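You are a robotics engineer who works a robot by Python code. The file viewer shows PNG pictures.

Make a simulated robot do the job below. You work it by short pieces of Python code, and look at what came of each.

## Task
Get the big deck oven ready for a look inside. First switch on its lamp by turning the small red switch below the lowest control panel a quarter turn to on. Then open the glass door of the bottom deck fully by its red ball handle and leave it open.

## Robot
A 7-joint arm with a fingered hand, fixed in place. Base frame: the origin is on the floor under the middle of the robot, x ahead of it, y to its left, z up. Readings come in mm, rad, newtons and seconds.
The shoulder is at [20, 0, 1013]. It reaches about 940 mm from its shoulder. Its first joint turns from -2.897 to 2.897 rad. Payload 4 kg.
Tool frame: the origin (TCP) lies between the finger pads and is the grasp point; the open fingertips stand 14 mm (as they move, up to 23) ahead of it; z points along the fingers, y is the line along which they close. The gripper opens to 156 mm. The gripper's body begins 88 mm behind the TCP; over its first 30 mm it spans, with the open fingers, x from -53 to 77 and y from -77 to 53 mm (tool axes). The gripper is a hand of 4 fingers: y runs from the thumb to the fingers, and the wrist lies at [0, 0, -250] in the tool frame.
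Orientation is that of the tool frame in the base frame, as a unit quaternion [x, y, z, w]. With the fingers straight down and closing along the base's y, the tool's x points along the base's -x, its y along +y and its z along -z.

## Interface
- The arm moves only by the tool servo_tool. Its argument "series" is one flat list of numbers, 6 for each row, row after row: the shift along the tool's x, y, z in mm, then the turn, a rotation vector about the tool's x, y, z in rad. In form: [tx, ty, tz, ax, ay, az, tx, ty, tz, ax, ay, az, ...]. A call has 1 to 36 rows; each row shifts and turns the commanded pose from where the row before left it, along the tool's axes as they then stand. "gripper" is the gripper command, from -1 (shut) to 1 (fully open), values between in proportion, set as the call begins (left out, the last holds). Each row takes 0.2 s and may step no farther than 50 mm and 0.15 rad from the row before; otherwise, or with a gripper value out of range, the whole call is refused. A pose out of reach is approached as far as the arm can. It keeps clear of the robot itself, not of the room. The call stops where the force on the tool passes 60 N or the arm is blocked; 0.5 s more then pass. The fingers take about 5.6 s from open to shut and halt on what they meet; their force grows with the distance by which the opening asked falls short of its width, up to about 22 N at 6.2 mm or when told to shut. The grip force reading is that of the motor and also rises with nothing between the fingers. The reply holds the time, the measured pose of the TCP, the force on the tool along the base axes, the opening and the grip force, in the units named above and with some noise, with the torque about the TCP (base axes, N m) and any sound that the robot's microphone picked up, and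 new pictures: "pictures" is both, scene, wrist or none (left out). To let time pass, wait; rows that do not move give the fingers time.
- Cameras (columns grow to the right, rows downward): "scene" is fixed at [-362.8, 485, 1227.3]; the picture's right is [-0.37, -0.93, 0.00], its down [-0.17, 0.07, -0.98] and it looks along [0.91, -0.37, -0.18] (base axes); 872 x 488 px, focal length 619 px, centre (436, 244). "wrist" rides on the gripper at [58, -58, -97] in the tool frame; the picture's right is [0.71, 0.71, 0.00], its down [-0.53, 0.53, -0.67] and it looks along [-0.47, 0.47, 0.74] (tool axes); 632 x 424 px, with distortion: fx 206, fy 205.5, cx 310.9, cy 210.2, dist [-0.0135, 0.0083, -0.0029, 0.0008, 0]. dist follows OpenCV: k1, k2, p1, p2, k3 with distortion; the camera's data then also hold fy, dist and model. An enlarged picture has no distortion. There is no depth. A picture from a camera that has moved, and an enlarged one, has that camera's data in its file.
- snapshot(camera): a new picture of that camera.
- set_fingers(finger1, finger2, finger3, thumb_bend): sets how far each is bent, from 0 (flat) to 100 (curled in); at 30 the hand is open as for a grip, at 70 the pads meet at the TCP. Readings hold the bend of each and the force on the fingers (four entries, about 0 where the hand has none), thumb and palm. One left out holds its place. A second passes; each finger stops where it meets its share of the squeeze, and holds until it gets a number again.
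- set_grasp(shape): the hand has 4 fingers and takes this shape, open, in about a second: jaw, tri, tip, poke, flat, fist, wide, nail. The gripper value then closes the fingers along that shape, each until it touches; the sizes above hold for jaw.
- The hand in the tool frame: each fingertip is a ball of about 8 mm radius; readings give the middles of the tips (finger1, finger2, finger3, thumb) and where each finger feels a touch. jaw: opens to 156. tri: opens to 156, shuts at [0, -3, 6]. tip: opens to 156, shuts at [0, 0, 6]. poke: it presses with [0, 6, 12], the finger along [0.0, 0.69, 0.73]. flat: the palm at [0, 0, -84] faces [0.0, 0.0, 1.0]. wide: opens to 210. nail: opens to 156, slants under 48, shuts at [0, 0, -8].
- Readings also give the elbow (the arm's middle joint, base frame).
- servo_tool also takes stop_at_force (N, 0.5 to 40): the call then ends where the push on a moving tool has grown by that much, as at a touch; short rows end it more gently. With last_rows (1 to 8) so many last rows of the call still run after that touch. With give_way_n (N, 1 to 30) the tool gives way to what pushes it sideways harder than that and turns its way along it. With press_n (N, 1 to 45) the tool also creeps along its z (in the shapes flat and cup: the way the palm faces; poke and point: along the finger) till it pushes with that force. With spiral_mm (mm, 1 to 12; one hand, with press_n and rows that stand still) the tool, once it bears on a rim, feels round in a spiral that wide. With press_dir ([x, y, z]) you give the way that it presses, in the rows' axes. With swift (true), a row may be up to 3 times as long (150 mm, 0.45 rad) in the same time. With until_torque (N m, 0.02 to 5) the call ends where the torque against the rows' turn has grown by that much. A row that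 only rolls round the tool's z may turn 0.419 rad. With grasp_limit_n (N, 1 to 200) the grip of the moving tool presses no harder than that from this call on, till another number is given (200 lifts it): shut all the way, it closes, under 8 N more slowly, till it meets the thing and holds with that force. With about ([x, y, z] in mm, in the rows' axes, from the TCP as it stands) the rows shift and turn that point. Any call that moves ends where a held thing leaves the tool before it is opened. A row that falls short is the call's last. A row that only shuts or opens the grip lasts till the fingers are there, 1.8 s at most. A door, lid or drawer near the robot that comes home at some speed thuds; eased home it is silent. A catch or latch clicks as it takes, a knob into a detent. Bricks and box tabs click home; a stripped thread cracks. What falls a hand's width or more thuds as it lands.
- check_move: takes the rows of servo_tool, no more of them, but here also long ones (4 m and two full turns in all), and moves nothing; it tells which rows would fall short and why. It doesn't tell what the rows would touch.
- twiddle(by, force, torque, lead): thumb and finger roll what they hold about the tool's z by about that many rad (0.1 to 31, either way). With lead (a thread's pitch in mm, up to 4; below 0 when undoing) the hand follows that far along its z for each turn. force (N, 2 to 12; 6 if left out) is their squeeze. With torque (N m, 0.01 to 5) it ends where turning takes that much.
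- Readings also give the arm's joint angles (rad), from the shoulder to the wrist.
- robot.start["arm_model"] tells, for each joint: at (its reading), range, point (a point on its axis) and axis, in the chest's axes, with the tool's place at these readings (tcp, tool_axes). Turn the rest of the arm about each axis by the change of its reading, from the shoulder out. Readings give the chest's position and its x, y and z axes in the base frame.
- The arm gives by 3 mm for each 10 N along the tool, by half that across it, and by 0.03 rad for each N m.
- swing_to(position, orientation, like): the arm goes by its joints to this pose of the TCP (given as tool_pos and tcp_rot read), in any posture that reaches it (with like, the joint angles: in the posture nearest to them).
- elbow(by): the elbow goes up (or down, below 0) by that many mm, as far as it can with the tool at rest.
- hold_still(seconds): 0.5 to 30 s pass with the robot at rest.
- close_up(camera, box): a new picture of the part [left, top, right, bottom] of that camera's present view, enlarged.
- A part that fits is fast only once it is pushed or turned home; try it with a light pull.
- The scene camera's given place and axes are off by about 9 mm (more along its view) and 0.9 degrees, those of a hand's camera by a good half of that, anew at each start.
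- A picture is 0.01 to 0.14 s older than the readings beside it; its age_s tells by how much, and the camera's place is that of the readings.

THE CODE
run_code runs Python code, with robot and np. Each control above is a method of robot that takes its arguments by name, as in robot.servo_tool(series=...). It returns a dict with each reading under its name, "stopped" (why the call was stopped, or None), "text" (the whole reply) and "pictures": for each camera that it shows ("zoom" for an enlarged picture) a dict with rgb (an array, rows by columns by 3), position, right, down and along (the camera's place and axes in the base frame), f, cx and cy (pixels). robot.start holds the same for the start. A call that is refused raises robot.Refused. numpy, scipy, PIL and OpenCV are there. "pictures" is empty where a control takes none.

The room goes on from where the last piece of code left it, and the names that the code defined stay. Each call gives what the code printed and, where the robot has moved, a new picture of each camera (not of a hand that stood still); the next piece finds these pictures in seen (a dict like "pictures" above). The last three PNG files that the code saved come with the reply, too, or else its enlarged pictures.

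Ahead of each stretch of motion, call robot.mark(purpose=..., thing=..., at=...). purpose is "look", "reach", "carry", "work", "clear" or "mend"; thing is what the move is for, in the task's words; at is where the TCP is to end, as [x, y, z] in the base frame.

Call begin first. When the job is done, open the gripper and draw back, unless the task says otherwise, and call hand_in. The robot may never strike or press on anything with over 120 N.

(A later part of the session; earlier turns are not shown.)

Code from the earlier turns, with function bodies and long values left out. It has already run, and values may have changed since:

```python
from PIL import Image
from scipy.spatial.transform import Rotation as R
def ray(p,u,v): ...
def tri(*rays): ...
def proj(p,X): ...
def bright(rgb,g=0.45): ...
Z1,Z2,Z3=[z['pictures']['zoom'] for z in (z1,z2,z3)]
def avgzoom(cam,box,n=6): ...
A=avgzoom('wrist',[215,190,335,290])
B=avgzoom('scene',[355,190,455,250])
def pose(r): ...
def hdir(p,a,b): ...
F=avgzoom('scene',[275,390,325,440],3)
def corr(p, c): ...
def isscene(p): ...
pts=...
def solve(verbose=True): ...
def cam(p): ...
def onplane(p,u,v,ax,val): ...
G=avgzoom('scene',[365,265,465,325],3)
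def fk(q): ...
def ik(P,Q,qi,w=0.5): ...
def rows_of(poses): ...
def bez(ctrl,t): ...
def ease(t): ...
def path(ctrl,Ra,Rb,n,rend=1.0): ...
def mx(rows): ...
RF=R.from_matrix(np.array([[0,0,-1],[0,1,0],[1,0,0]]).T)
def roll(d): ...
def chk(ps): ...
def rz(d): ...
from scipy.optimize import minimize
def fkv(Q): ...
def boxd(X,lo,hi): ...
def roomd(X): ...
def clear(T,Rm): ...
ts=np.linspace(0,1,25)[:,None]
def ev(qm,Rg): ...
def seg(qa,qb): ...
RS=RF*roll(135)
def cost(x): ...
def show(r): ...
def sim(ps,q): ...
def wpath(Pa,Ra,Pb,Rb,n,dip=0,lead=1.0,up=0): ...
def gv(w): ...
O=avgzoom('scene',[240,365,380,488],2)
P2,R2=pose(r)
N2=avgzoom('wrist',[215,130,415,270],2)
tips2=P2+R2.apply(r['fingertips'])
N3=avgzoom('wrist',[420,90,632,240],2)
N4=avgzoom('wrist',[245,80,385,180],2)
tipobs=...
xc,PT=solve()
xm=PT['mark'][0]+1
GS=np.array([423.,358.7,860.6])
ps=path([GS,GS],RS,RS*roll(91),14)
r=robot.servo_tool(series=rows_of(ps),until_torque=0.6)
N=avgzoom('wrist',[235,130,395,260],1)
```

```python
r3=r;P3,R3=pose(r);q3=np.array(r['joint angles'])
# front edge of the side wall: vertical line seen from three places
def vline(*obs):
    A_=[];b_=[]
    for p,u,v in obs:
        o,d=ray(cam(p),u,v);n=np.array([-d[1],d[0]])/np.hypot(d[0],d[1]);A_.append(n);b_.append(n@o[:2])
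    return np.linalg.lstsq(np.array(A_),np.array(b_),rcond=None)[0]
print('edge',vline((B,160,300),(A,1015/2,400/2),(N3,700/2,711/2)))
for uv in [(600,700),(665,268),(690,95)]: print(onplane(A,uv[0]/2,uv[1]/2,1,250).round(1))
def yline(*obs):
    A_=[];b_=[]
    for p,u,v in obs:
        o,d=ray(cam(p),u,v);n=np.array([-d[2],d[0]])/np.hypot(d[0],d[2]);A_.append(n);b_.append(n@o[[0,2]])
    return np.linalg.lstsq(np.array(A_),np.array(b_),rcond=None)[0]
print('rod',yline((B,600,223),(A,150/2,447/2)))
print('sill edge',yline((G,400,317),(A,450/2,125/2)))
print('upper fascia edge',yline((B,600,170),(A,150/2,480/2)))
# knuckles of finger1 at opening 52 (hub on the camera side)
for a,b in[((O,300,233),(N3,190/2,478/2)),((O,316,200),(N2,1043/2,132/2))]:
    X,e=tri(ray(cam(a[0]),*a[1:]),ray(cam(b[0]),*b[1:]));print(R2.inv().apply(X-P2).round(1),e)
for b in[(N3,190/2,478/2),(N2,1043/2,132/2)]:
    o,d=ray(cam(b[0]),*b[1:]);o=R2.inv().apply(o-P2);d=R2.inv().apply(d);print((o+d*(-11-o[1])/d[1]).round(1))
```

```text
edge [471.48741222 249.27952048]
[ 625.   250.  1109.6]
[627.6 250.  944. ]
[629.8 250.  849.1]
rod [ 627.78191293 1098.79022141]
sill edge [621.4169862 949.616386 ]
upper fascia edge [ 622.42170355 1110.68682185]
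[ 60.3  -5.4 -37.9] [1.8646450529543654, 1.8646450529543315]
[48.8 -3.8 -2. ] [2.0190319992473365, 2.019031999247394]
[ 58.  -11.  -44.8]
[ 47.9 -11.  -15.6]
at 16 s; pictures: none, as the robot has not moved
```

```python
BALL=PT['ball'].copy();HG=np.array([630.,BALL[1],1098.5])
def ry(d): return R.from_rotvec([0,np.radians(d),0])
def handpts(w):
    P_=[];R_=[];dr=(w-52)/2
    for a in(0,90,180,270):
        for (rr,z,rad,hw) in((34+dr,6,9.5,0),(48+.8*dr,-15,9,7),(58+.45*dr,-45,11,8),(41,-84,12,0)):
            for sg in(-1,1): P_.append(roll(a).apply([rr,sg*hw,z]));R_.append(rad)
    P_+=[[62,-62,-105],[0,0,-110],[0,0,-180],[0,0,-250]];R_+=[25,52,50,60]
    return np.array(P_,float),np.array(R_)
def roomd2(X):
    return np.min([boxd(X,[450,295,0],[1500,1200,2200]),boxd(X,[462,249,0],[1500,300,2200]),boxd(X,[410,325,1040],[450,370,1080]),boxd(X,[435,300,955],[450,395,1170]),boxd(X,[621,-1500,0],[1500,300,950]),boxd(X,[621,-1500,1088],[1500,300,2200]),
      boxd(X,[500,178,1335],[630,221,1385])],0)
def cl2(p,rr,w):
    P_,R_=handpts(w);return float((roomd2(p+rr.apply(P_))-R_).min())
def arc(th,phi,lean):
    rr=ry(phi)*rz(lean)*RF*roll(225);return HG+ry(-th).apply(BALL-HG)-rr.apply([0,0,5]),rr
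for lean,phi0 in((20,45),(20,35)):
    GB,RB=arc(0,phi0,lean);PB=GB-RB.apply([0,0,60])
    back=path([P3,P3-[32,0,0]],R3,R3,3)
    go=path([back[-1][0],[340,350,900],[350,170,1140],PB],R3,RB,20)
    inn=path([PB,GB],RB,RB,2)
    ar=[arc(t,phi0-(phi0+5)*t/88,lean) for t in np.linspace(0,88,11)]
    allp=back+go[1:]+inn[1:]+ar[1:]
    print(lean,phi0,mx(rows_of(go)),chk(allp)[:200])
    for i,((p,rr),(q,e)) in enumerate(zip(allp[1:],sim(allp,q3))):
        if i%2==0: j=fk(q)[2];print('   ',p.round(0),q.round(2),round(e,1),j[3].round(0),j[5].round(0),round(cl2(p,rr,62 if i<25 else 42)))
```

```text
20 45 (20, np.float64(30.1), np.float64(0.053)) row 13, 14 (row 13: joint 4 at its end (1 is at the shoulder); short by 31.0 mm and 0.052 rad; another posture of the arm reaches the last pose)
    [414. 361. 860.] [-0.65  0.95  0.56  2.08  0.89 -1.82  1.95] 0.0 [ 234.  188. 1176.] [164. 359. 860.] 20
    [392. 361. 860.] [-0.68  0.96  0.58  2.1   0.93 -1.87  1.96] 0.0 [ 229.  194. 1175.] [141. 359. 860.] 43
    [383. 357. 870.] [-0.64  0.89  0.63  2.17  0.96 -1.83  1.96] 0.0 [ 225.  181. 1194.] [133. 349. 883.] 50
    [373. 345. 890.] [-0.57  0.77  0.71  2.28  1.   -1.74  1.95] 0.0 [ 214.  154. 1228.] [124. 331. 920.] 55
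    [365. 325. 923.] [-0.44  0.55  0.84  2.41  1.08 -1.57  1.92] 0.0 [ 183.  107. 1277.] [121. 301. 973.] 47
    [363. 296. 967.] [-0.27  0.15  0.94  2.52  1.22 -1.17  1.87] 0.0 [  81.   48. 1332.] [ 125.  262. 1038.] 50
    [ 368.  262. 1015.] [-0.15 -0.34  0.85  2.57  1.43 -0.57  1.68] 3.4 [ -69.   15. 1328.] [ 141.  221. 1110.] 37
    [ 381.  230. 1062.] [-0.32 -0.51  0.45  2.54  1.85 -0.32  1.06] 0.0 [-109.  -26. 1313.] [ 165.  174. 1175.] 50
    [ 402.  203. 1100.] [-0.69 -0.53 -0.02  2.42  2.24 -0.4   0.46] 0.0 [ -81.  -84. 1313.] [ 199.  138. 1232.] 40
    [ 428.  186. 1126.] [-0.92 -0.51 -0.32  2.28  2.45 -0.49  0.11] 0.0 [ -49. -110. 1314.] [ 239.  112. 1273.] 31
    [ 455.  178. 1139.] [-1.08 -0.47 -0.53  2.15  2.6  -0.56 -0.1 ] 0.0 [ -19. -114. 1318.] [ 279.   98. 1297.] 28
    [ 479.  177. 1142.] [-1.2  -0.41 -0.69  2.04  2.72 -0.6  -0.24] 0.0 [   4. -106. 1323.] [ 312.   92. 1308.] 28
    [ 518.  198. 1102.] [-1.35 -0.24 -0.9   2.01  2.86 -0.45 -0.35] 0.0 [  36.  -61. 1335.] [ 352.  112. 1268.] 8
    [ 523.  198. 1068.] [-1.01 -0.18 -0.61  2.2   2.65 -0.1  -0.15] 0.0 [  23.  -35. 1339.] [ 330.  112. 1203.] 13
    [ 537.  198. 1038.] [ 0.58 -0.09  0.91  2.32  2.86  0.29 -0.31] 0.0 [  30.   29. 1339.] [ 324.  112. 1137.] 13
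    [ 560.  198. 1013.] [ 1.54 -0.41  1.79  2.35  2.86  0.69 -0.11] 0.0 [  53.  137. 1309.] [ 333.  112. 1074.] 13
    [589. 198. 997.] [ 1.62 -0.9   1.73  2.28  2.86  0.96  0.29] 23.9 [  70.  256. 1211.] [ 360.  106. 1045.] 13
    [622. 198. 990.] [ 2.4  -0.43  2.57  2.16  2.86  0.96 -0.43] 55.7 [ 155.   96. 1296.] [ 404.   85. 1027.] -5
20 35 (20, np.float64(29.8), np.float64(0.043)) row 12, 13, 14, 15, 16, 17 (row 12: joint 4 at its end (1 is at the shoulder); short by 15.0 mm and 0.017 rad; another posture of the arm reaches the last pose)
    [414. 361. 860.] [-0.65  0.95  0.56  2.08  0.89 -1.82  1.95] 0.0 [ 234.  188. 1176.] [164. 359. 860.] 20
    [392. 361. 860.] [-0.68  0.96  0.58  2.1   0.93 -1.87  1.96] 0.0 [ 229.  194. 1175.] [141. 359. 860.] 43
    [383. 357. 870.] [-0.65  0.9   0.63  2.17  0.95 -1.84  1.96] 0.0 [ 225.  182. 1192.] [132. 349. 880.] 50
    [373. 345. 890.] [-0.59  0.78  0.7   2.27  0.99 -1.77  1.96] 0.0 [ 215.  158. 1224.] [124. 330. 913.] 55
    [365. 325. 923.] [-0.47  0.59  0.8   2.4   1.05 -1.63  1.94] 0.0 [ 187.  116. 1270.] [119. 301. 962.] 48
    [362. 296. 966.] [-0.31  0.23  0.91  2.53  1.16 -1.3   1.9 ] 0.0 [ 102.   57. 1325.] [ 120.  262. 1022.] 52
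    [ 367.  262. 1014.] [ 0.1  -0.38  1.13  2.57  1.36 -0.61  1.81] 11.7 [ -82.   45. 1321.] [ 135.  231. 1093.] 39
    [ 379.  230. 1060.] [ 0.26 -0.79  0.91  2.57  0.84  0.02  2.27] 9.6 [-182.   84. 1258.] [ 157.  183. 1157.] 53
    [ 399.  203. 1097.] [ 0.09 -0.69  0.57  2.52  0.68  0.12  2.18] 0.0 [-161.   36. 1284.] [ 181.  138. 1202.] 46
    [ 424.  186. 1121.] [ 0.04 -0.6   0.4   2.41  0.64  0.24  2.08] 0.0 [-134.   21. 1302.] [ 215.  112. 1239.] 35
    [ 450.  178. 1132.] [ 0.03 -0.49  0.32  2.3   0.64  0.32  2.02] 0.0 [-102.   15. 1317.] [ 250.   98. 1260.] 32
    [ 472.  177. 1134.] [ 0.03 -0.4   0.29  2.22  0.63  0.36  1.99] 0.0 [ -74.   13. 1327.] [ 279.   92. 1268.] 28
    [ 518.  198. 1101.] [ 0.01 -0.21  0.33  2.15  0.63  0.22  1.97] 0.0 [ -12.   12. 1339.] [ 325.  112. 1236.] 8
    [ 523.  198. 1068.] [-0.84 -0.17 -0.45  2.3   0.33 -0.14  2.14] 0.0 [  17.  -27. 1340.] [ 313.  112. 1175.] 13
    [ 537.  198. 1038.] [-0.92 -0.04 -0.55  2.37  0.02 -0.45  2.44] 0.0 [  47.    4. 1340.] [ 315.  112. 1114.] 13
    [ 560.  198. 1013.] [-0.88  0.17 -0.55  2.37 -0.05 -0.76  2.54] 0.0 [  90.   53. 1329.] [ 329.  112. 1058.] 13
    [589. 198. 997.] [-0.83  0.38 -0.54  2.3  -0.04 -1.02  2.58] 0.0 [ 136.   99. 1303.] [ 354.  112. 1009.] 13
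    [622. 198. 990.] [-0.78  0.57 -0.52  2.18  0.   -1.2   2.6 ] 0.0 [ 178.  130. 1269.] [387. 112. 969.] -5
at 16 s; pictures: scene, wrist
```

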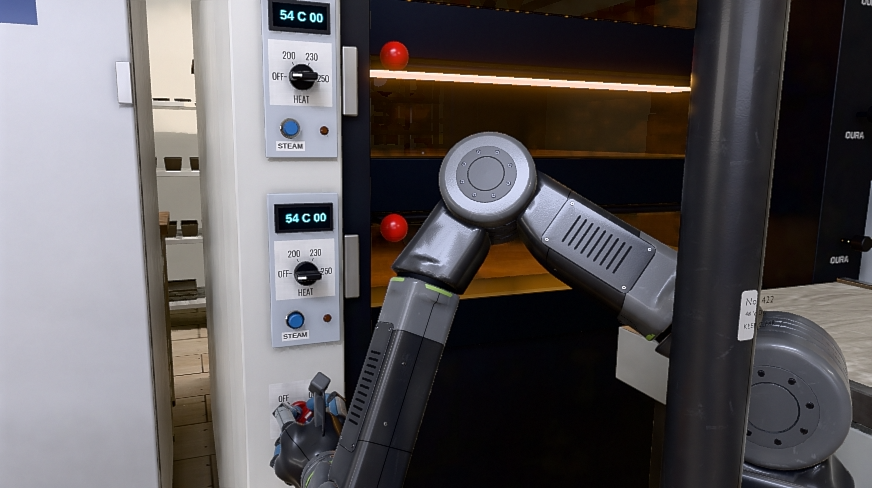

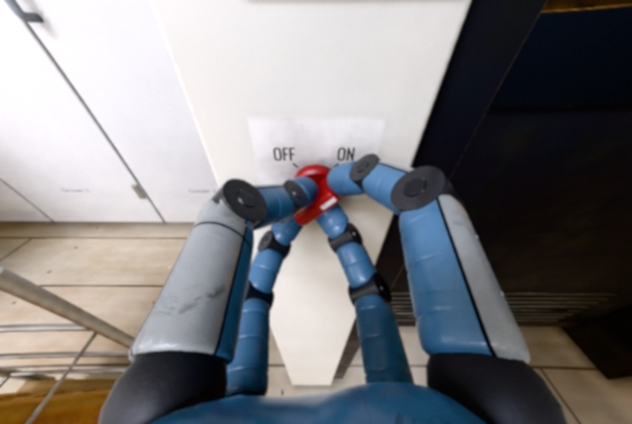

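```python
st=yline((G,400,155),(A,200/2,328/2));print('stone edge',st,np.linalg.norm(st-HG[[0,2]]),onplane(G,400,283,2,950))
BZ=9
def arc(th,phi,lean):
    rr=ry(phi)*rz(lean)*RF*roll(225);return HG+ry(-th).apply(BALL-HG)-rr.apply([0,0,BZ]),rr
for th in(70,75,80,85,90): print(th,[round(cl2(*arc(th,ph,19),38)) for ph in(-20,-10,0,10,20,30)])
LEAN,PHI0=19,50
GB,RB=arc(0,PHI0,LEAN);PB=GB-RB.apply([0,0,48])
back=path([P3,P3-[30,0,0]],R3,R3,3)
qa,_=ik(back[-1][0],R3,q3);qb,e=ik(PB,RB,np.array([-.4,-.25,0,2.0,0,.7,2.35]),w=2);print(qb.round(2),e)
HP2,HR2=handpts(58)
def bz(x,tt): return (1-tt)**3*qa+3*(1-tt)**2*tt*x[:7]+3*(1-tt)*tt**2*x[7:]+tt**3*qb
def cost(x):
    Q=bz(x,ts);T,Rm,Jn=fkv(Q)
    c=(roomd2(T[:,None]+np.einsum('nij,kj->nki',Rm,HP2))-HR2).min(1)
    dr=np.arccos(np.clip((np.einsum('nij,nij->n',Rm[:-1],Rm[1:])-1)/2,-1,1))
    need=np.interp(ts[:,0],[0,.8,1],[30,30,20])
    bd_=(np.linalg.norm(T[:,None]+np.einsum('nij,kj->nki',Rm,HP2)-BALL,axis=2)-HR2-21).min(1)
    return (24*np.sum(np.diff(T,axis=0)**2)+24*120**2*np.sum(dr**2)+24*60**2*np.sum(np.diff(Q,axis=0)**2)+300*np.sum(np.maximum(0,need-c)**2)+300*np.sum(np.maximum(0,22-bd_)**2)+1e7*np.sum(np.maximum(0,Q[:,3]-2.48)**2))/1e4
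o=minimize(cost,np.r_[qa+(qb-qa)/3,qa+(qb-qa)*2/3],method='SLSQP',options=dict(maxiter=200))
Q=bz(o.x,np.array([[ease(t)] for t in np.linspace(0,1,19)]));T,Rm,Jn=fkv(Q)
go=[(T[i],R.from_matrix(Rm[i])) for i in range(len(T))]
inn=path([PB,GB],RB,RB,2);ar=[arc(t,PHI0-PHI0*t/80,LEAN) for t in np.linspace(0,80,11)]
allp=back+go[1:]+inn[1:]+ar[1:]
print(mx(rows_of(go)),chk(allp)[:200])
for i,((p,rr),(q,e)) in enumerate(zip(allp[1:],sim(allp,q3))):
    if i%2==0: j=fk(q)[2];print('   ',p.round(0),q.round(2),round(e,1),j[3].round(0),j[5].round(0),round(cl2(p,rr,58 if i<23 else 38)))
print(Q[::3].round(2))
print(chk(back+go[1:]+[(PB,RB*roll(15*k)) for k in range(1,13)])[:160])
```

```text
stone edge [759.35160004 950.71037276] 196.4016556791377 [646.95489852 128.04448943 950.        ]
70 [14, 14, 14, 14, 14, 14]
75 [13, 14, 14, 14, 14, 14]
80 [3, 10, 14, 14, 14, 14]
85 [-5, 0, 7, 12, 12, 14]
90 [-7, -6, -1, 5, 12, 13]
[-0.38 -0.22 -0.06  1.94  0.17  0.68  2.46] 0.0029738605237670216
(18, np.float64(33.8), np.float64(0.126)) every row is in reach
fingertips at the last pose, as now bent (base frame): [[613.0, 180.0, 1006.0], [610.0, 188.0, 984.0], [603.0, 208.0, 976.0], [605.0, 201.0, 998.0]]
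    [415. 361. 860.] [-0.65  0.95  0.56  2.08  0.89 -1.82  1.95] 0.0 [ 234.  187. 1176.] [164. 359. 860.] 19
    [394. 361. 860.] [-0.67  0.96  0.58  2.1   0.93 -1.87  1.96] 0.0 [ 229.  193. 1175.] [143. 359. 860.] 41
    [394. 364. 873.] [-0.53  0.77  0.7   2.22  0.95 -1.6   1.89] 0.0 [ 221.  146. 1227.] [151. 339. 924.] 32
    [386. 358. 891.] [-0.31  0.52  0.86  2.35  1.01 -1.21  1.84] 0.0 [ 184.   83. 1284.] [164. 302. 992.] 33
    [373. 345. 918.] [-0.09  0.15  0.93  2.45  1.04 -0.66  1.88] 0.0 [  88.   37. 1332.] [ 182.  256. 1054.] 32
    [364. 322. 954.] [-0.2  -0.16  0.62  2.49  0.77 -0.14  2.13] 0.0 [  -7.   17. 1339.] [ 204.  208. 1109.] 30
    [366. 286. 995.] [-0.33 -0.31  0.3   2.46  0.72  0.2   2.05] 0.0 [ -46.  -11. 1334.] [ 227.  165. 1164.] 29
    [ 384.  241. 1038.] [-0.21 -0.39  0.25  2.36  0.58  0.47  2.1 ] 0.0 [ -70.   -9. 1328.] [ 251.  129. 1218.] 39
    [ 415.  200. 1080.] [-0.1  -0.38  0.22  2.22  0.47  0.63  2.16] 0.0 [ -68.   -0. 1329.] [ 278.  104. 1266.] 28
    [ 453.  179. 1116.] [-0.03 -0.31  0.23  2.07  0.39  0.69  2.24] 0.0 [ -46.    7. 1334.] [ 308.   94. 1301.] 26
    [ 487.  181. 1140.] [ 0.01 -0.23  0.26  1.94  0.33  0.7   2.33] 0.0 [ -20.   10. 1338.] [ 335.  100. 1321.] 25
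    [ 516.  197. 1105.] [ 0.   -0.12  0.3   1.93  0.29  0.58  2.36] 0.0 [  17.   11. 1341.] [ 364.  115. 1286.] 10
    [ 519.  197. 1074.] [-0.07 -0.15  0.25  2.13  0.41  0.25  2.19] 0.0 [   7.    8. 1340.] [ 338.  115. 1226.] 14
    [ 531.  197. 1045.] [-0.69 -0.1  -0.32  2.27  0.1  -0.11  2.41] 0.0 [  29.   -7. 1341.] [ 326.  115. 1164.] 14
    [ 550.  197. 1021.] [-0.69  0.03 -0.34  2.34  0.   -0.47  2.48] 0.0 [  63.   20. 1337.] [ 327.  115. 1102.] 14
    [ 574.  197. 1003.] [-0.67  0.22 -0.34  2.33 -0.01 -0.81  2.5 ] 0.0 [ 111.   56. 1323.] [ 341.  115. 1044.] 14
    [603. 197. 992.] [-0.64  0.43 -0.34  2.25 -0.   -1.09  2.5 ] 0.0 [ 161.   90. 1295.] [366. 115. 992.] 14
[[-0.67  0.96  0.58  2.1   0.93 -1.87  1.96]
 [-0.63  0.56  0.57  2.29  1.04 -1.3   1.93]
 [-0.52  0.1   0.5   2.45  1.03 -0.6   1.94]
 [-0.37 -0.24  0.36  2.48  0.82  0.03  2.01]
 [-0.28 -0.38  0.19  2.36  0.53  0.45  2.14]
 [-0.29 -0.34  0.04  2.14  0.29  0.64  2.31]
 [-0.38 -0.22 -0.06  1.94  0.17  0.68  2.46]]
every row is in reach
fingertips at the last pose, as now bent (base frame): [[475.0, 192.0, 1129.0], [494.0, 184.0, 1141.0], [504.0, 164.0, 1140.0], [485.0, 17
at 16 s; pictures: scene, wrist
```

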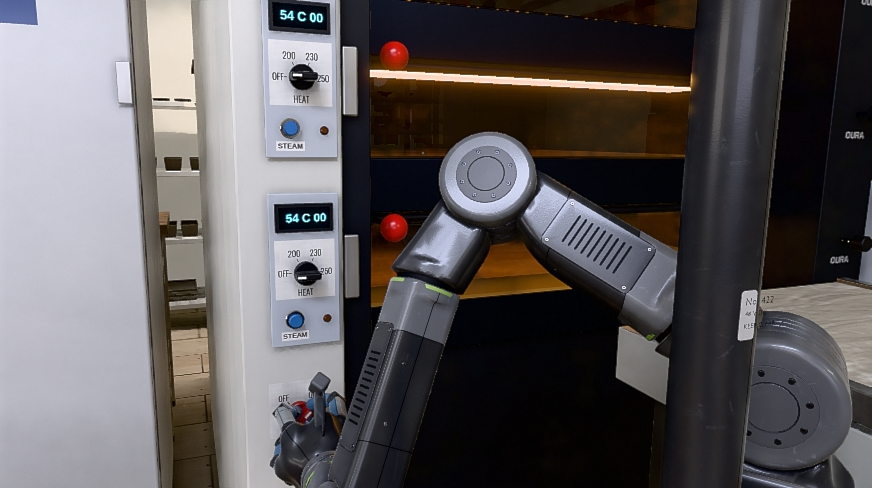

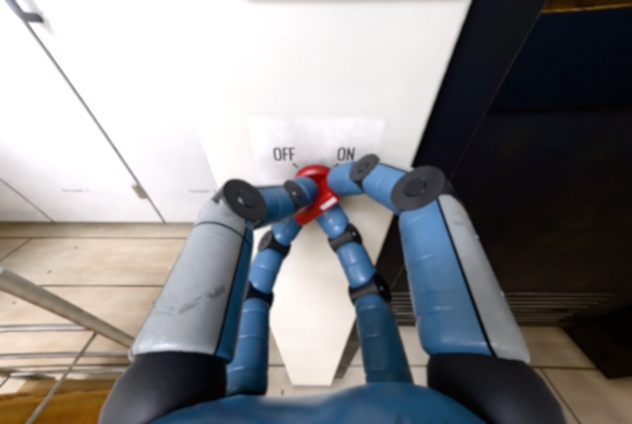

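```python
def probe(pre):
    p,rr=pre[-1]
    return [chk(pre+[(p,rr*roll(sg*24*k)) for k in range(1,14)])[:150].split('\n')[0] for sg in(1,-1)]
print(len(back+go[1:])-1,probe(back+go[1:]))
def cost2(x):
    Q=bz(x,ts);return cost(x)+3*np.sum((Q[:,4]*np.exp(-(Q[:,5]/.6)**2))**2)
o2=minimize(cost2,o.x,method='SLSQP',options=dict(maxiter=200));print(o.fun,cost(o2.x))
Q2=bz(o2.x,np.array([[ease(t)] for t in np.linspace(0,1,19)]));T,Rm,Jn=fkv(Q2)
go2=[(T[i],R.from_matrix(Rm[i])) for i in range(len(T))]
print(mx(rows_of(go2)),chk(back+go2[1:]+inn[1:]+ar[1:])[:150]);print(probe(back+go2[1:]))
for i in range(0,19,2):print(T[i].round(0),Rm[i][:,2].round(2),Q2[i].round(2),round(cl2(*go2[i],58)))
```

```text
21 ['row 30, 31, 32, 33, 34 (row 30: joint 5, 7 at its end (1 is at the shoulder); short by 1.0 mm and 0.419 rad; another posture of the arm reaches the la', 'every row is in reach']
26.603018733876187 29.113686727294855
(18, np.float64(40.0), np.float64(0.128)) every row is in reach
fingertips at the last pose, as now bent (base frame): [[613.0, 180.0, 1006.0], [610.0, 188.0, 984.0], [603.0, 209.0, 976.0], [6
["row 24, 25, 26, 27, 28, 29, 30, 31 (row 24: the arm would meet the robot's body; short by 0.0 mm and 0.297 rad; another posture of the arm reaches the", 'every row is in reach']
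[394. 361. 860.] [ 1.    0.01 -0.  ] [-0.67  0.96  0.58  2.1   0.93 -1.87  1.96] 41
[395. 369. 870.] [ 0.98  0.16 -0.12] [-0.69  0.76  0.51  2.24  0.9  -1.6   2.  ] 33
[390. 375. 886.] [ 0.9   0.33 -0.27] [-0.7   0.5   0.42  2.37  0.81 -1.21  2.07] 29
[377. 372. 909.] [ 0.77  0.47 -0.43] [-0.7   0.22  0.31  2.47  0.65 -0.76  2.17] 30
[363. 350. 942.] [ 0.63  0.53 -0.57] [-0.67 -0.04  0.19  2.49  0.45 -0.3   2.28] 30
[364. 304. 984.] [ 0.55  0.49 -0.68] [-0.62 -0.24  0.09  2.44  0.25  0.12  2.39] 29
[ 383.  246. 1034.] [ 0.54  0.4  -0.75] [-0.56 -0.35  0.01  2.33  0.11  0.43  2.46] 37
[ 413.  201. 1082.] [ 0.56  0.32 -0.77] [-0.49 -0.37 -0.04  2.19  0.06  0.62  2.49] 29
[ 449.  181. 1119.] [ 0.58  0.31 -0.75] [-0.43 -0.31 -0.06  2.05  0.1   0.68  2.49] 24
[ 487.  181. 1140.] [ 0.61  0.33 -0.72] [-0.38 -0.22 -0.06  1.94  0.17  0.68  2.46] 25
at 16 s; pictures: scene, wrist
```

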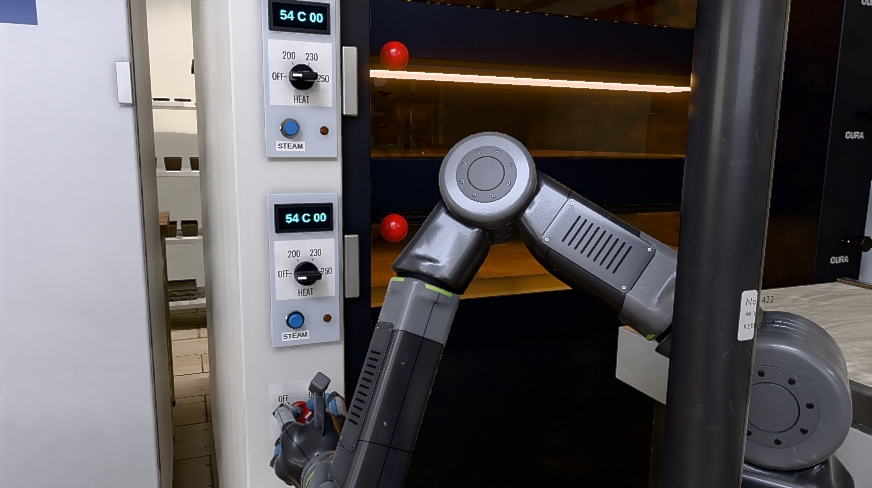

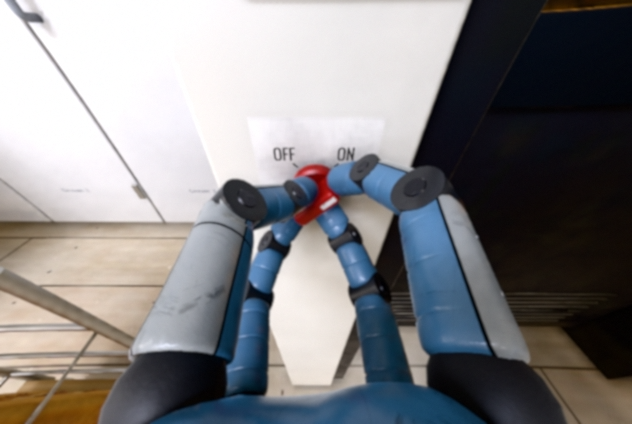

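```python
robot.mark(purpose='clear',thing='small red lamp switch',at=back[-1][0].tolist())
r=robot.servo_tool(series=[0]*6,gripper=gv(42));print(r['gripper_width'],r['finger forces'],r['stopped'])
assert max(r['finger forces'])<1
r=robot.servo_tool(series=rows_of(back),gripper=gv(58));print(r['tool_pos'],r['stopped'],r.get('heard'))
SWP=avgzoom('wrist',[240,100,380,200],1);Image.fromarray(SWP['rgb'].astype(np.uint8)).save('a.png')
assert r['stopped'] is None
robot.mark(purpose='reach',thing='red ball handle of the bottom deck',at=GB.tolist())
pp=[pose(r)]+go2[1:-1]+[(PB,RB)]
c=chk(pp);print(c[:40])
if c.startswith('every'):
    r=robot.servo_tool(series=rows_of(pp));show(r)
    N=avgzoom('wrist',[215,60,415,260],2);Image.fromarray(bright(N['rgb'],0.7)).resize((1264,842),Image.LANCZOS).save('b.png')
    print(proj(cam(N),BALL)*2,proj(cam(N),HG)*2)
```

```text
43.2 [0.0, 0.0, 0.0, 0.1, 0.0, 0.0] None
[395.0, 359.0, 861.7] None None
every row is in reach
fingertips at the 
{'stopped': None, 'clock': 23.5, 'tool_pos': [486.4, 178.9, 1137.6], 'tcp_rot': [0.877, -0.303, 0.251, -0.274], 'ft_force': [-0.6, 0.2, -0.5], 'ft_torque': [0.01, 0.0, -0.03], 'gripper_width': 59.8, 'grasp_force': 0.1, 'shape': 'jaw', 'bend': [55.0, 55.0, 55.0, 54.0], 'finger forces': [0.1, 0.0, 0.0, 0.0, 0.0, 0.0], 'fingertips': [[36.6, -0.2, 6.0], [-0.1, 36.4, 5.2], [-37.0, 0.0, 6.4], [-0.2, -36.9, 5.8]], 'joint angles': [-0.674, -0.241, -0.318, 1.953, 0.059, 0.665, 2.543], 'elbow': [-7.1, -34.8, 1338.1], "joints allow a turn about the tool's z of": [0.524, -6.283]}
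[606.61380822 405.48395588] [ 727.94906989 -172.75087577]
at 23 s; pictures: scene, wrist, a.png, b.png
```

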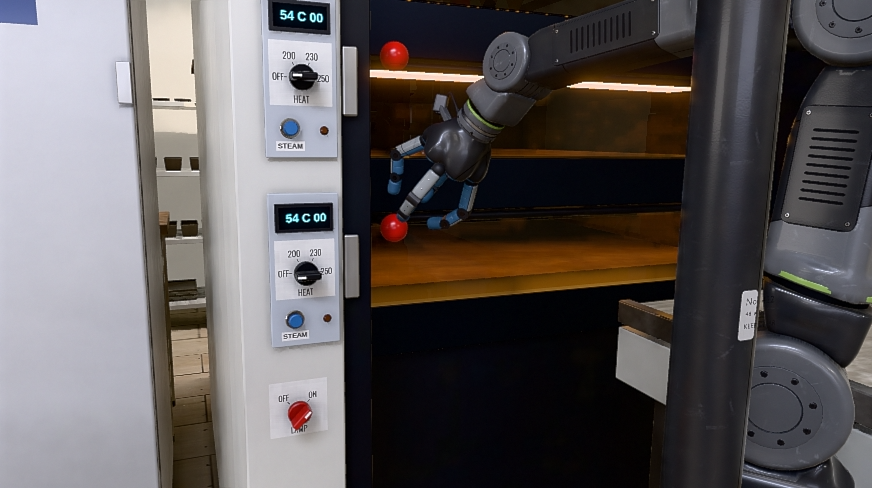

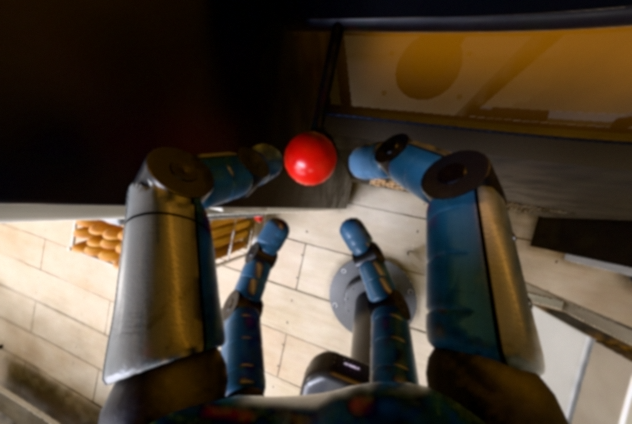

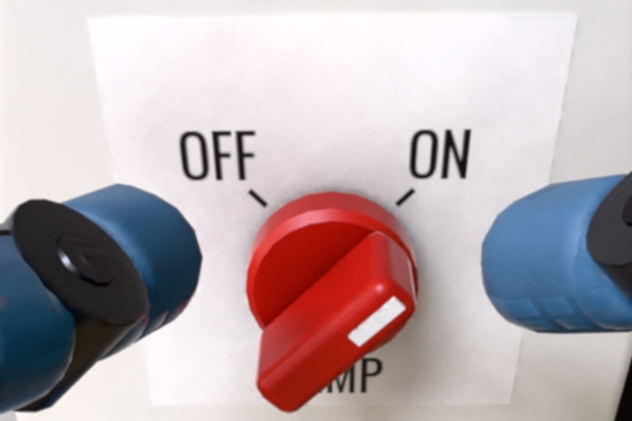

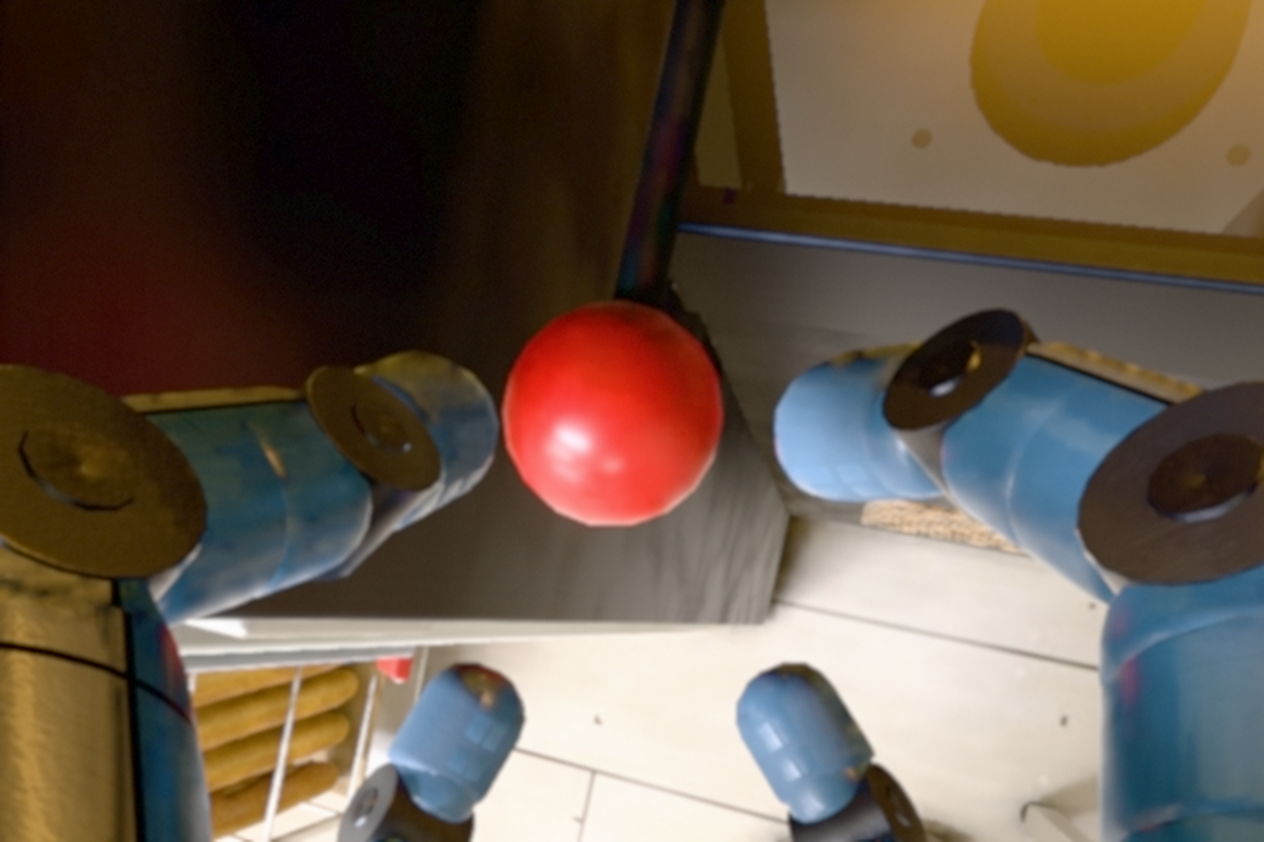

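```python
r4=r;P4,R4=pose(r);NB=N
pts['ball'].append((NB,613/2,413/2))
NH=avgzoom('wrist',[280,0,400,70],4);Image.fromarray(bright(NH['rgb'],0.45)).resize((1264,842),Image.LANCZOS).save('a.png')
xc,PT=solve(False);print(PT['ball'],PT['lever'],proj(cam(NH),PT['lever'])*2)
DC=avgzoom('scene',[360,190,690,330],2);Image.fromarray(bright(DC['rgb'],0.7)).resize((1744,976),Image.LANCZOS).save('b.png')
```

```text
[ 520.78338819  198.80947148 1098.21448375] [ 626.12340519  200.30600974 1097.64930307] [595.94751473 314.19328328]
at 23 s; pictures: a.png, b.png
```

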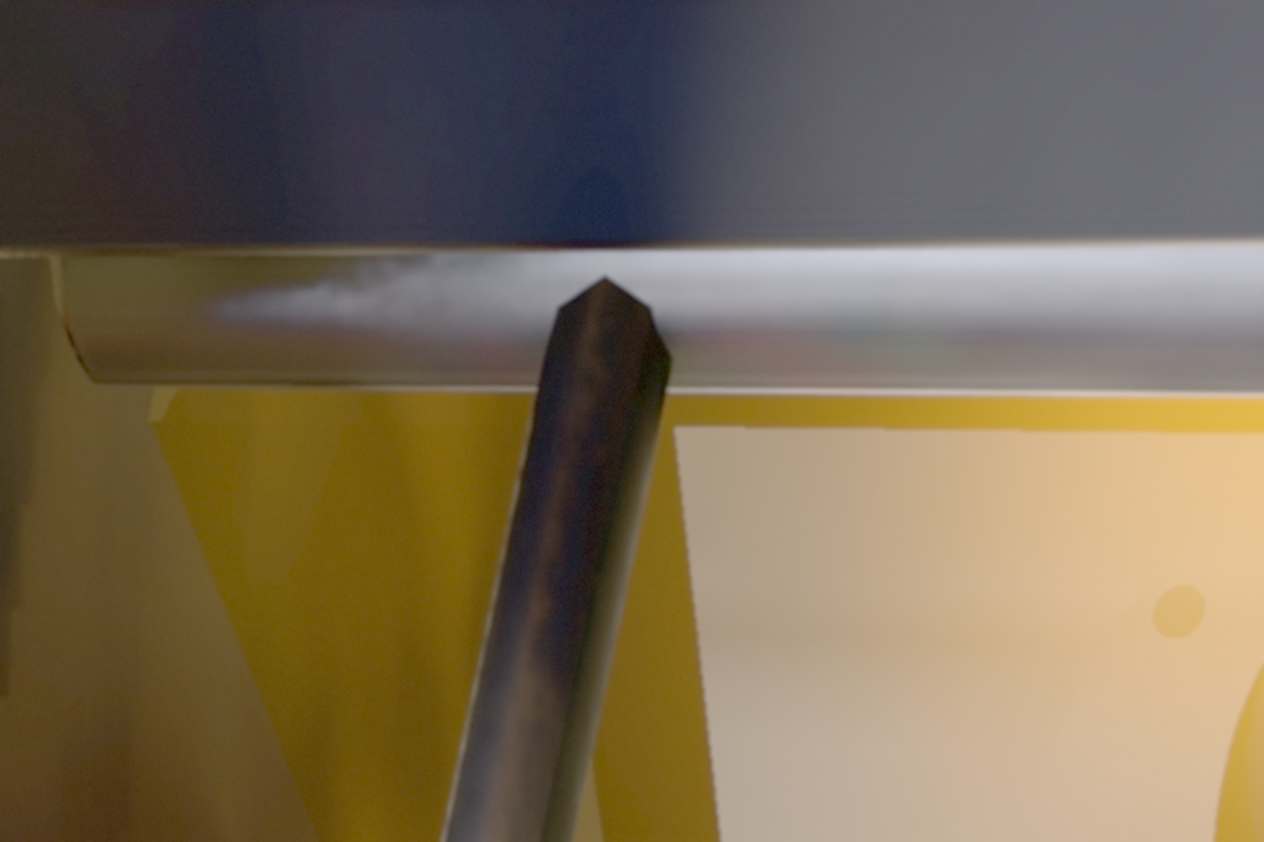

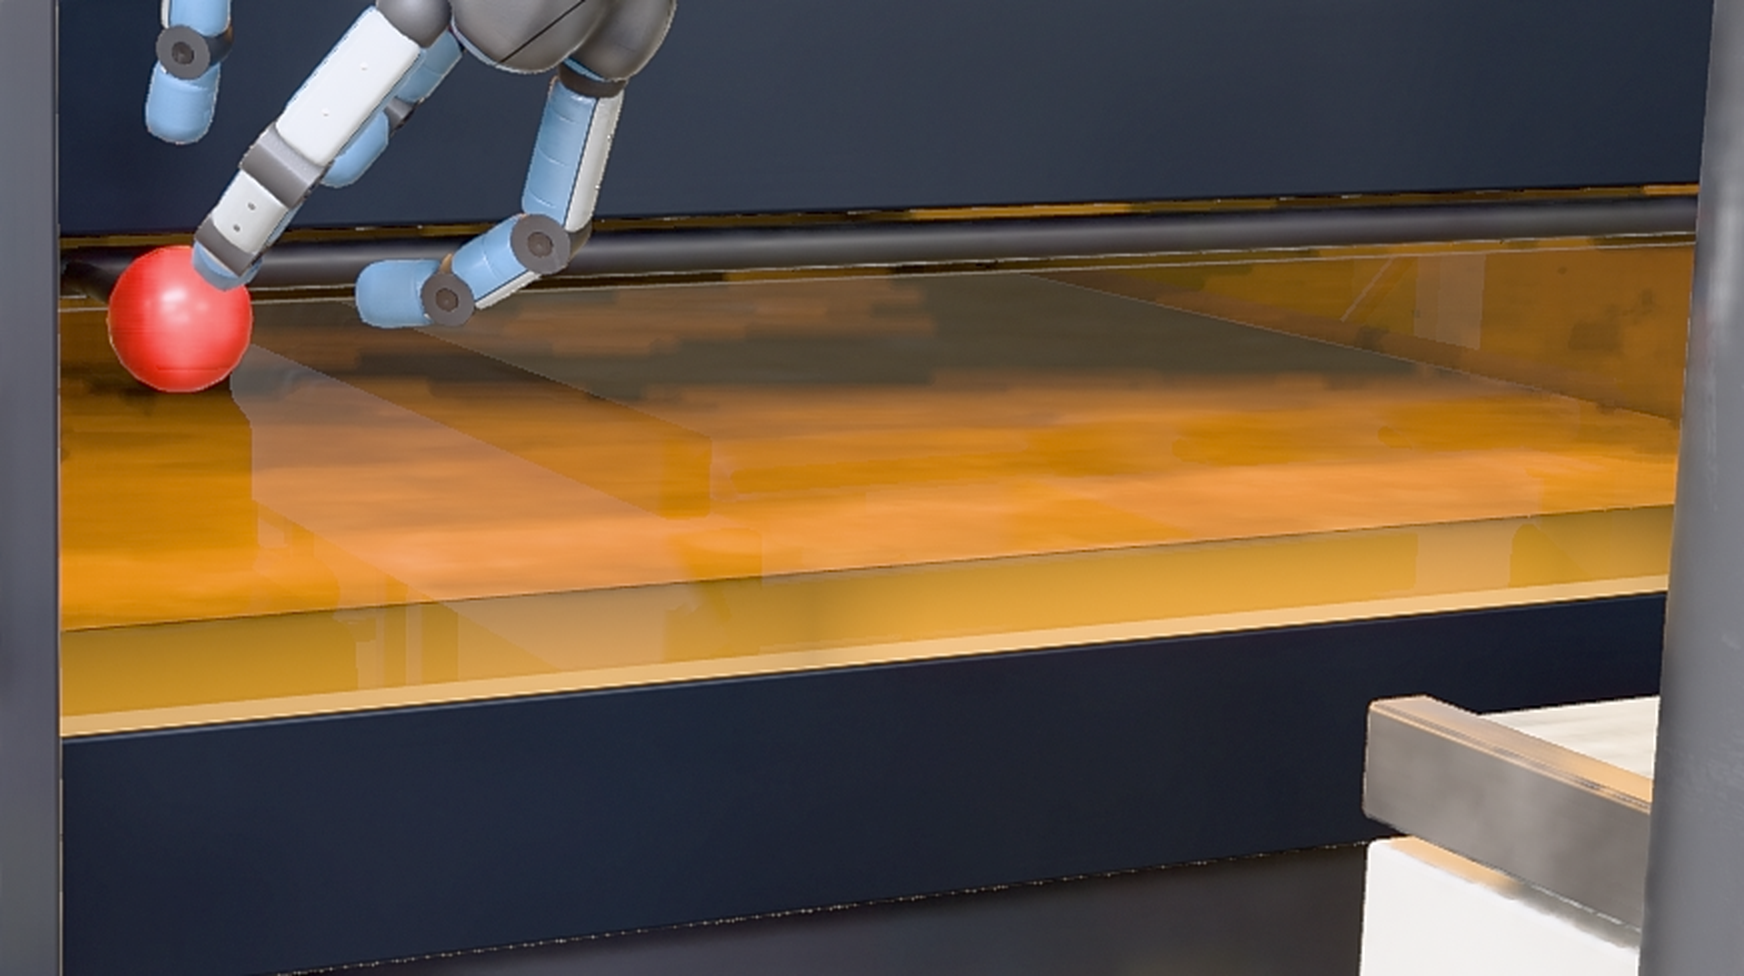

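```python
pts['lever'].append((NH,605/2,335/2));xc,PT=solve(False);print(PT['ball'],PT['lever'])
BALL=PT['ball'].copy();HG=BALL+[110,0,0];BZ=7.5
GB,RB=arc(0,PHI0,LEAN)
robot.mark(purpose='reach',thing='red ball handle of the bottom deck',at=GB.tolist())
ps=path([P4,GB-RB.apply([0,0,25]),GB],R4,RB,5)
r=robot.servo_tool(series=rows_of(ps),stop_at_force=8);show(r)
if r['stopped'] is None:
    r=robot.servo_tool(series=[0]*6,gripper=-1,grasp_limit_n=14);show(r)
N=avgzoom('wrist',[215,100,415,280],2);Image.fromarray(bright(N['rgb'],0.7)).resize((1264,842),Image.LANCZOS).save('b.png')
print(GB)
```

```text
[ 520.80036185  198.90957872 1098.03750886] [ 624.99583427  199.55892368 1097.38934174]
{'stopped': None, 'clock': 26.0, 'tool_pos': [515.7, 196.4, 1103.5], 'tcp_rot': [0.877, -0.305, 0.251, -0.274], 'ft_force': [-0.3, -0.2, 0.5], 'ft_torque': [-0.02, -0.02, -0.03], 'gripper_width': 59.8, 'grasp_force': 0.1, 'shape': 'jaw', 'bend': [55.0, 55.0, 55.0, 54.0], 'finger forces': [0.0, 0.1, 0.1, 0.1, 0.0, 0.1], 'fingertips': [[36.6, -0.2, 6.0], [-0.1, 36.4, 5.2], [-37.0, 0.0, 6.4], [-0.2, -36.9, 5.8]], 'joint angles': [-0.686, -0.12, -0.339, 1.944, 0.136, 0.562, 2.485], 'elbow': [23.9, -11.3, 1343.2], "joints allow a turn about the tool's z of": [0.524, -6.283]}
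{'stopped': None, 'clock': 27.5, 'tool_pos': [515.9, 196.7, 1103.4], 'tcp_rot': [0.877, -0.305, 0.251, -0.274], 'ft_force': [-0.2, 0.2, 0.3], 'mean force': [0.01, -0.01, 0.0], 'ft_torque': [0.01, -0.01, 0.0], 'gripper_width': 39.8, 'grasp_force': 11.7, 'shape': 'jaw', 'bend': [61.0, 62.0, 61.0, 59.0], 'finger forces': [10.5, 11.1, 11.7, 0.0, 12.6, 0.0], 'fingertips': [[27.4, 0.1, 6.2], [0.0, 24.1, 5.0], [-25.0, 0.7, 5.5], [0.0, -28.3, 5.4]], 'touch': [[22.9, -1.3, 6.7], [0.3, 18.6, 5.3], [-20.2, 0.4, 5.8], [-0.8, -22.9, 5.3]], 'joint angles': [-0.686, -0.12, -0.339, 1.944, 0.138, 0.56, 2.485], 'elbow': [23.9, -11.3, 1343.2], "joints allow a turn about the tool's z of": [0.524, -6.283]}
[ 516.24210466  196.46781756 1103.46982824]
at 27 s; pictures: scene, wrist, b.png
```

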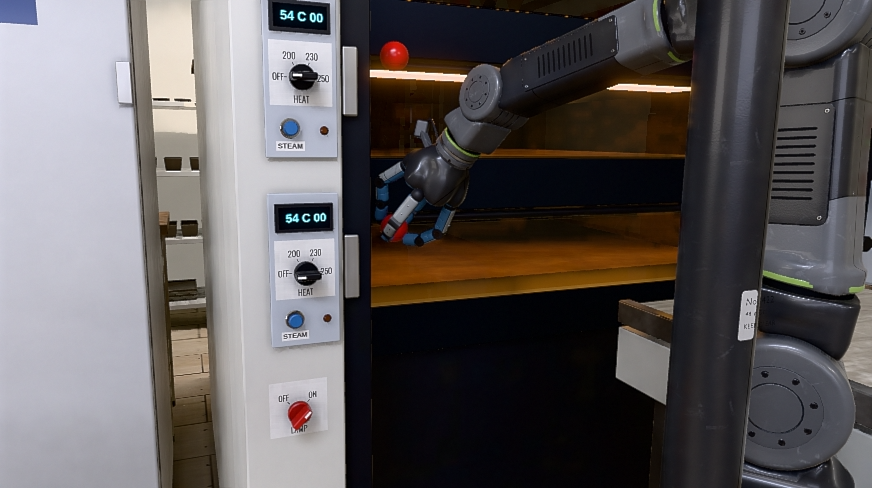

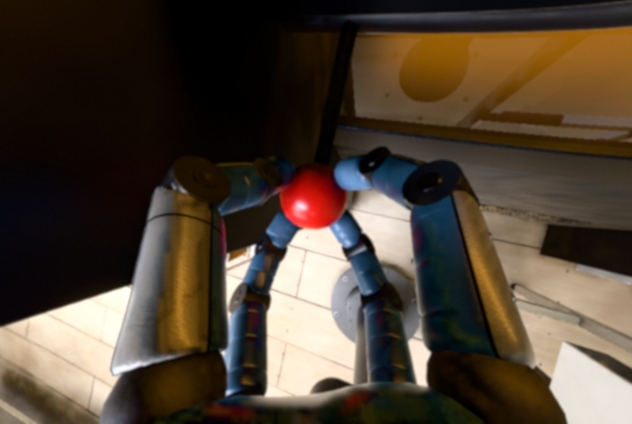

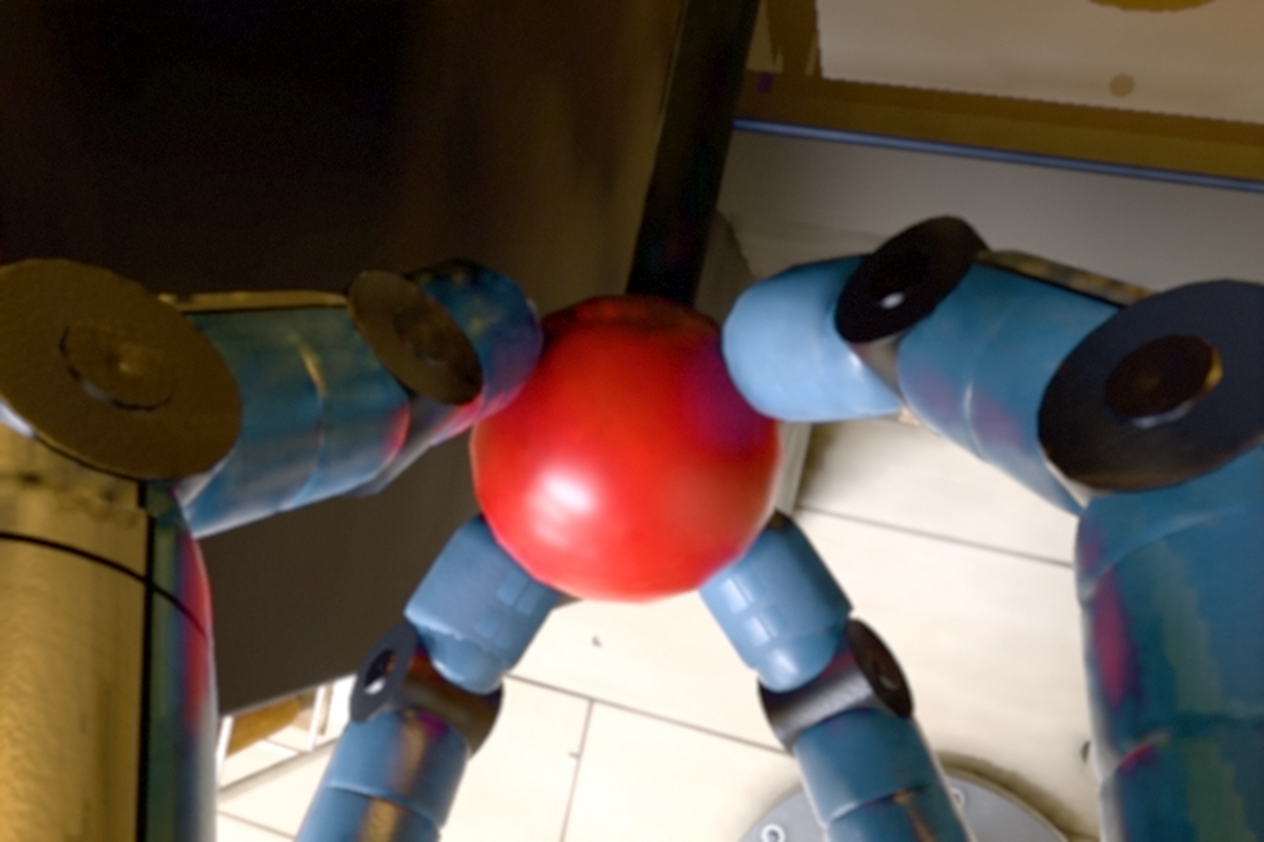

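```python
r5=r;P5,R5=pose(r);BT=np.array([1.3,-2.1,6.5]);BALL=P5+R5.apply(BT);HG=BALL+[110,0,0];print(BALL)
def arc2(th,dphi):
    rr=ry(-dphi)*R5;return HG+ry(-th).apply(BALL-HG)-rr.apply(BT),rr
def dph(th): return np.interp(th,[0,70,80,90],[0,45,45,42])
print(chk([arc2(t,dph(t)) for t in np.linspace(0,88,23)])[:60])
robot.mark(purpose='work',thing='glass door of the bottom deck, by its red ball handle',at=arc2(80,45)[0].tolist())
def state(r):
    p,rr=pose(r);t=np.array(r['fingertips']);c=np.array([(t[0,0]+t[2,0])/2,(t[1,1]+t[3,1])/2,6.5]);b=p+rr.apply(c)-HG
    th=np.arctan2(-b[2],-b[0]);f=np.array(r['ft_force'])
    print('theta',np.degrees(th).round(1),'radius',np.hypot(b[0],b[2]).round(1),'f tang',(f@[np.sin(th),0,-np.cos(th)]).round(1),'f rad',(f@[-np.cos(th),0,-np.sin(th)]).round(1))
r=robot.servo_tool(series=rows_of([arc2(t,dph(t)) for t in np.linspace(0,24,11)]),stop_at_force=20);show(r);state(r)
```

```text
[ 521.57596875  199.34823476 1100.38002791]
every row is in reach
fingertips at the last pose, as now be
{'stopped': None, 'clock': 30.0, 'tool_pos': [521.6, 197.7, 1063.0], 'tcp_rot': [0.834, -0.261, 0.371, -0.314], 'ft_force': [-9.1, -1.0, 6.4], 'ft_torque': [-0.01, -0.32, 0.04], 'gripper_width': 40.3, 'grasp_force': 14.3, 'shape': 'jaw', 'bend': [61.0, 62.0, 61.0, 59.0], 'finger forces': [14.7, 12.6, 12.5, 0.1, 16.5, 0.0], 'fingertips': [[26.3, 0.5, 5.2], [0.0, 24.1, 5.0], [-25.0, 1.0, 5.5], [-0.4, -27.4, 5.0]], 'touch': [[20.6, -0.1, 5.2], [-0.3, 19.1, 5.4], [-20.1, -0.6, 5.9], [-0.6, -23.1, 5.9]], 'joint angles': [-0.632, -0.143, -0.258, 2.224, 0.03, 0.044, 2.503], 'elbow': [17.0, -12.3, 1342.8], "joints allow a turn about the tool's z of": [1.571, -6.283]}
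theta 20.7 radius 111.3 f tang -9.2 f rad 6.3
at 30 s; pictures: scene, wrist
```

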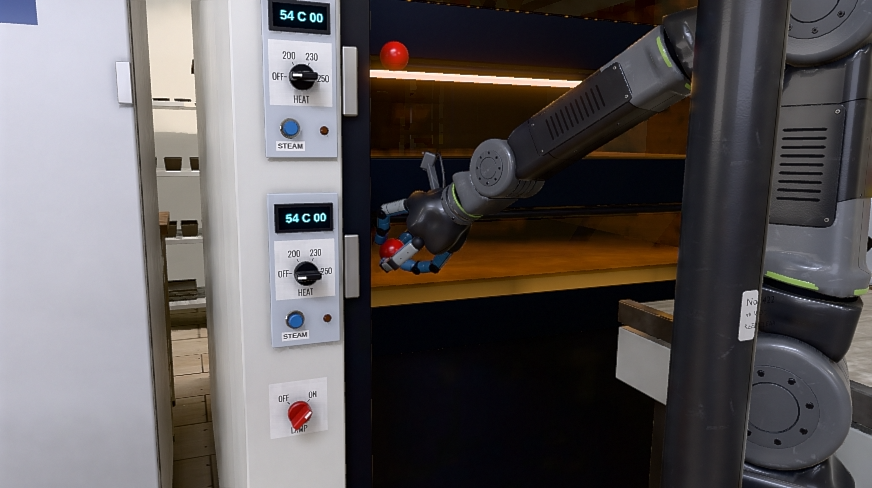

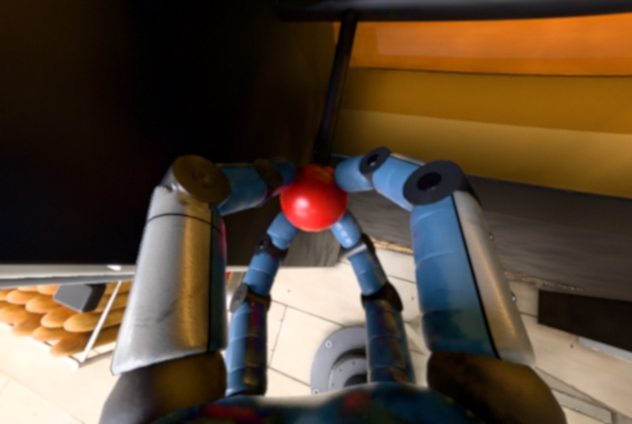

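```python
print(arc2(24,dph(24))[0],np.degrees((pose(r)[1]*R5.inv()).as_rotvec()))
r=robot.servo_tool(series=rows_of([arc2(t,dph(t)) for t in np.linspace(24,70,19)]),stop_at_force=16);show(r);state(r)
print(arc2(70,dph(70))[0],np.degrees((pose(r)[1]*R5.inv()).as_rotvec()))
DC=avgzoom('scene',[350,190,570,330],2);Image.fromarray(bright(DC['rgb'],0.7)).resize((1744,976),Image.LANCZOS).save('b.png')
```

```text
[ 524.81112149  196.7        1057.04012128] [ -0.08990073 -16.12798326   0.30269643]
{'stopped': None, 'clock': 34.2, 'tool_pos': [584.4, 197.5, 997.6], 'tcp_rot': [0.714, -0.169, 0.569, -0.371], 'ft_force': [-11.8, -0.9, 2.1], 'ft_torque': [-0.13, -0.34, 0.07], 'gripper_width': 40.7, 'grasp_force': 14.1, 'shape': 'jaw', 'bend': [61.0, 62.0, 61.0, 59.0], 'finger forces': [9.5, 12.1, 14.9, 0.1, 16.6, 0.0], 'fingertips': [[25.5, 1.2, 5.5], [1.5, 24.0, 4.8], [-25.0, 1.0, 5.5], [-0.1, -27.4, 5.0]], 'touch': [[19.7, 0.8, 3.7], [1.3, 18.2, 4.7], [-19.7, 0.4, 5.0], [0.8, -23.6, 4.5]], 'joint angles': [-0.585, 0.318, -0.267, 2.311, -0.024, -0.972, 2.477], 'elbow': [140.1, 65.9, 1310.8], "joints allow a turn about the tool's z of": [0.524, -6.283]}
theta 67.9 radius 109.9 f tang -11.7 f rad 2.5
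[587.80479425 196.7        995.13576637] [ -0.16413506 -45.492826     0.79679041]
at 34 s; pictures: scene, wrist, b.png
```

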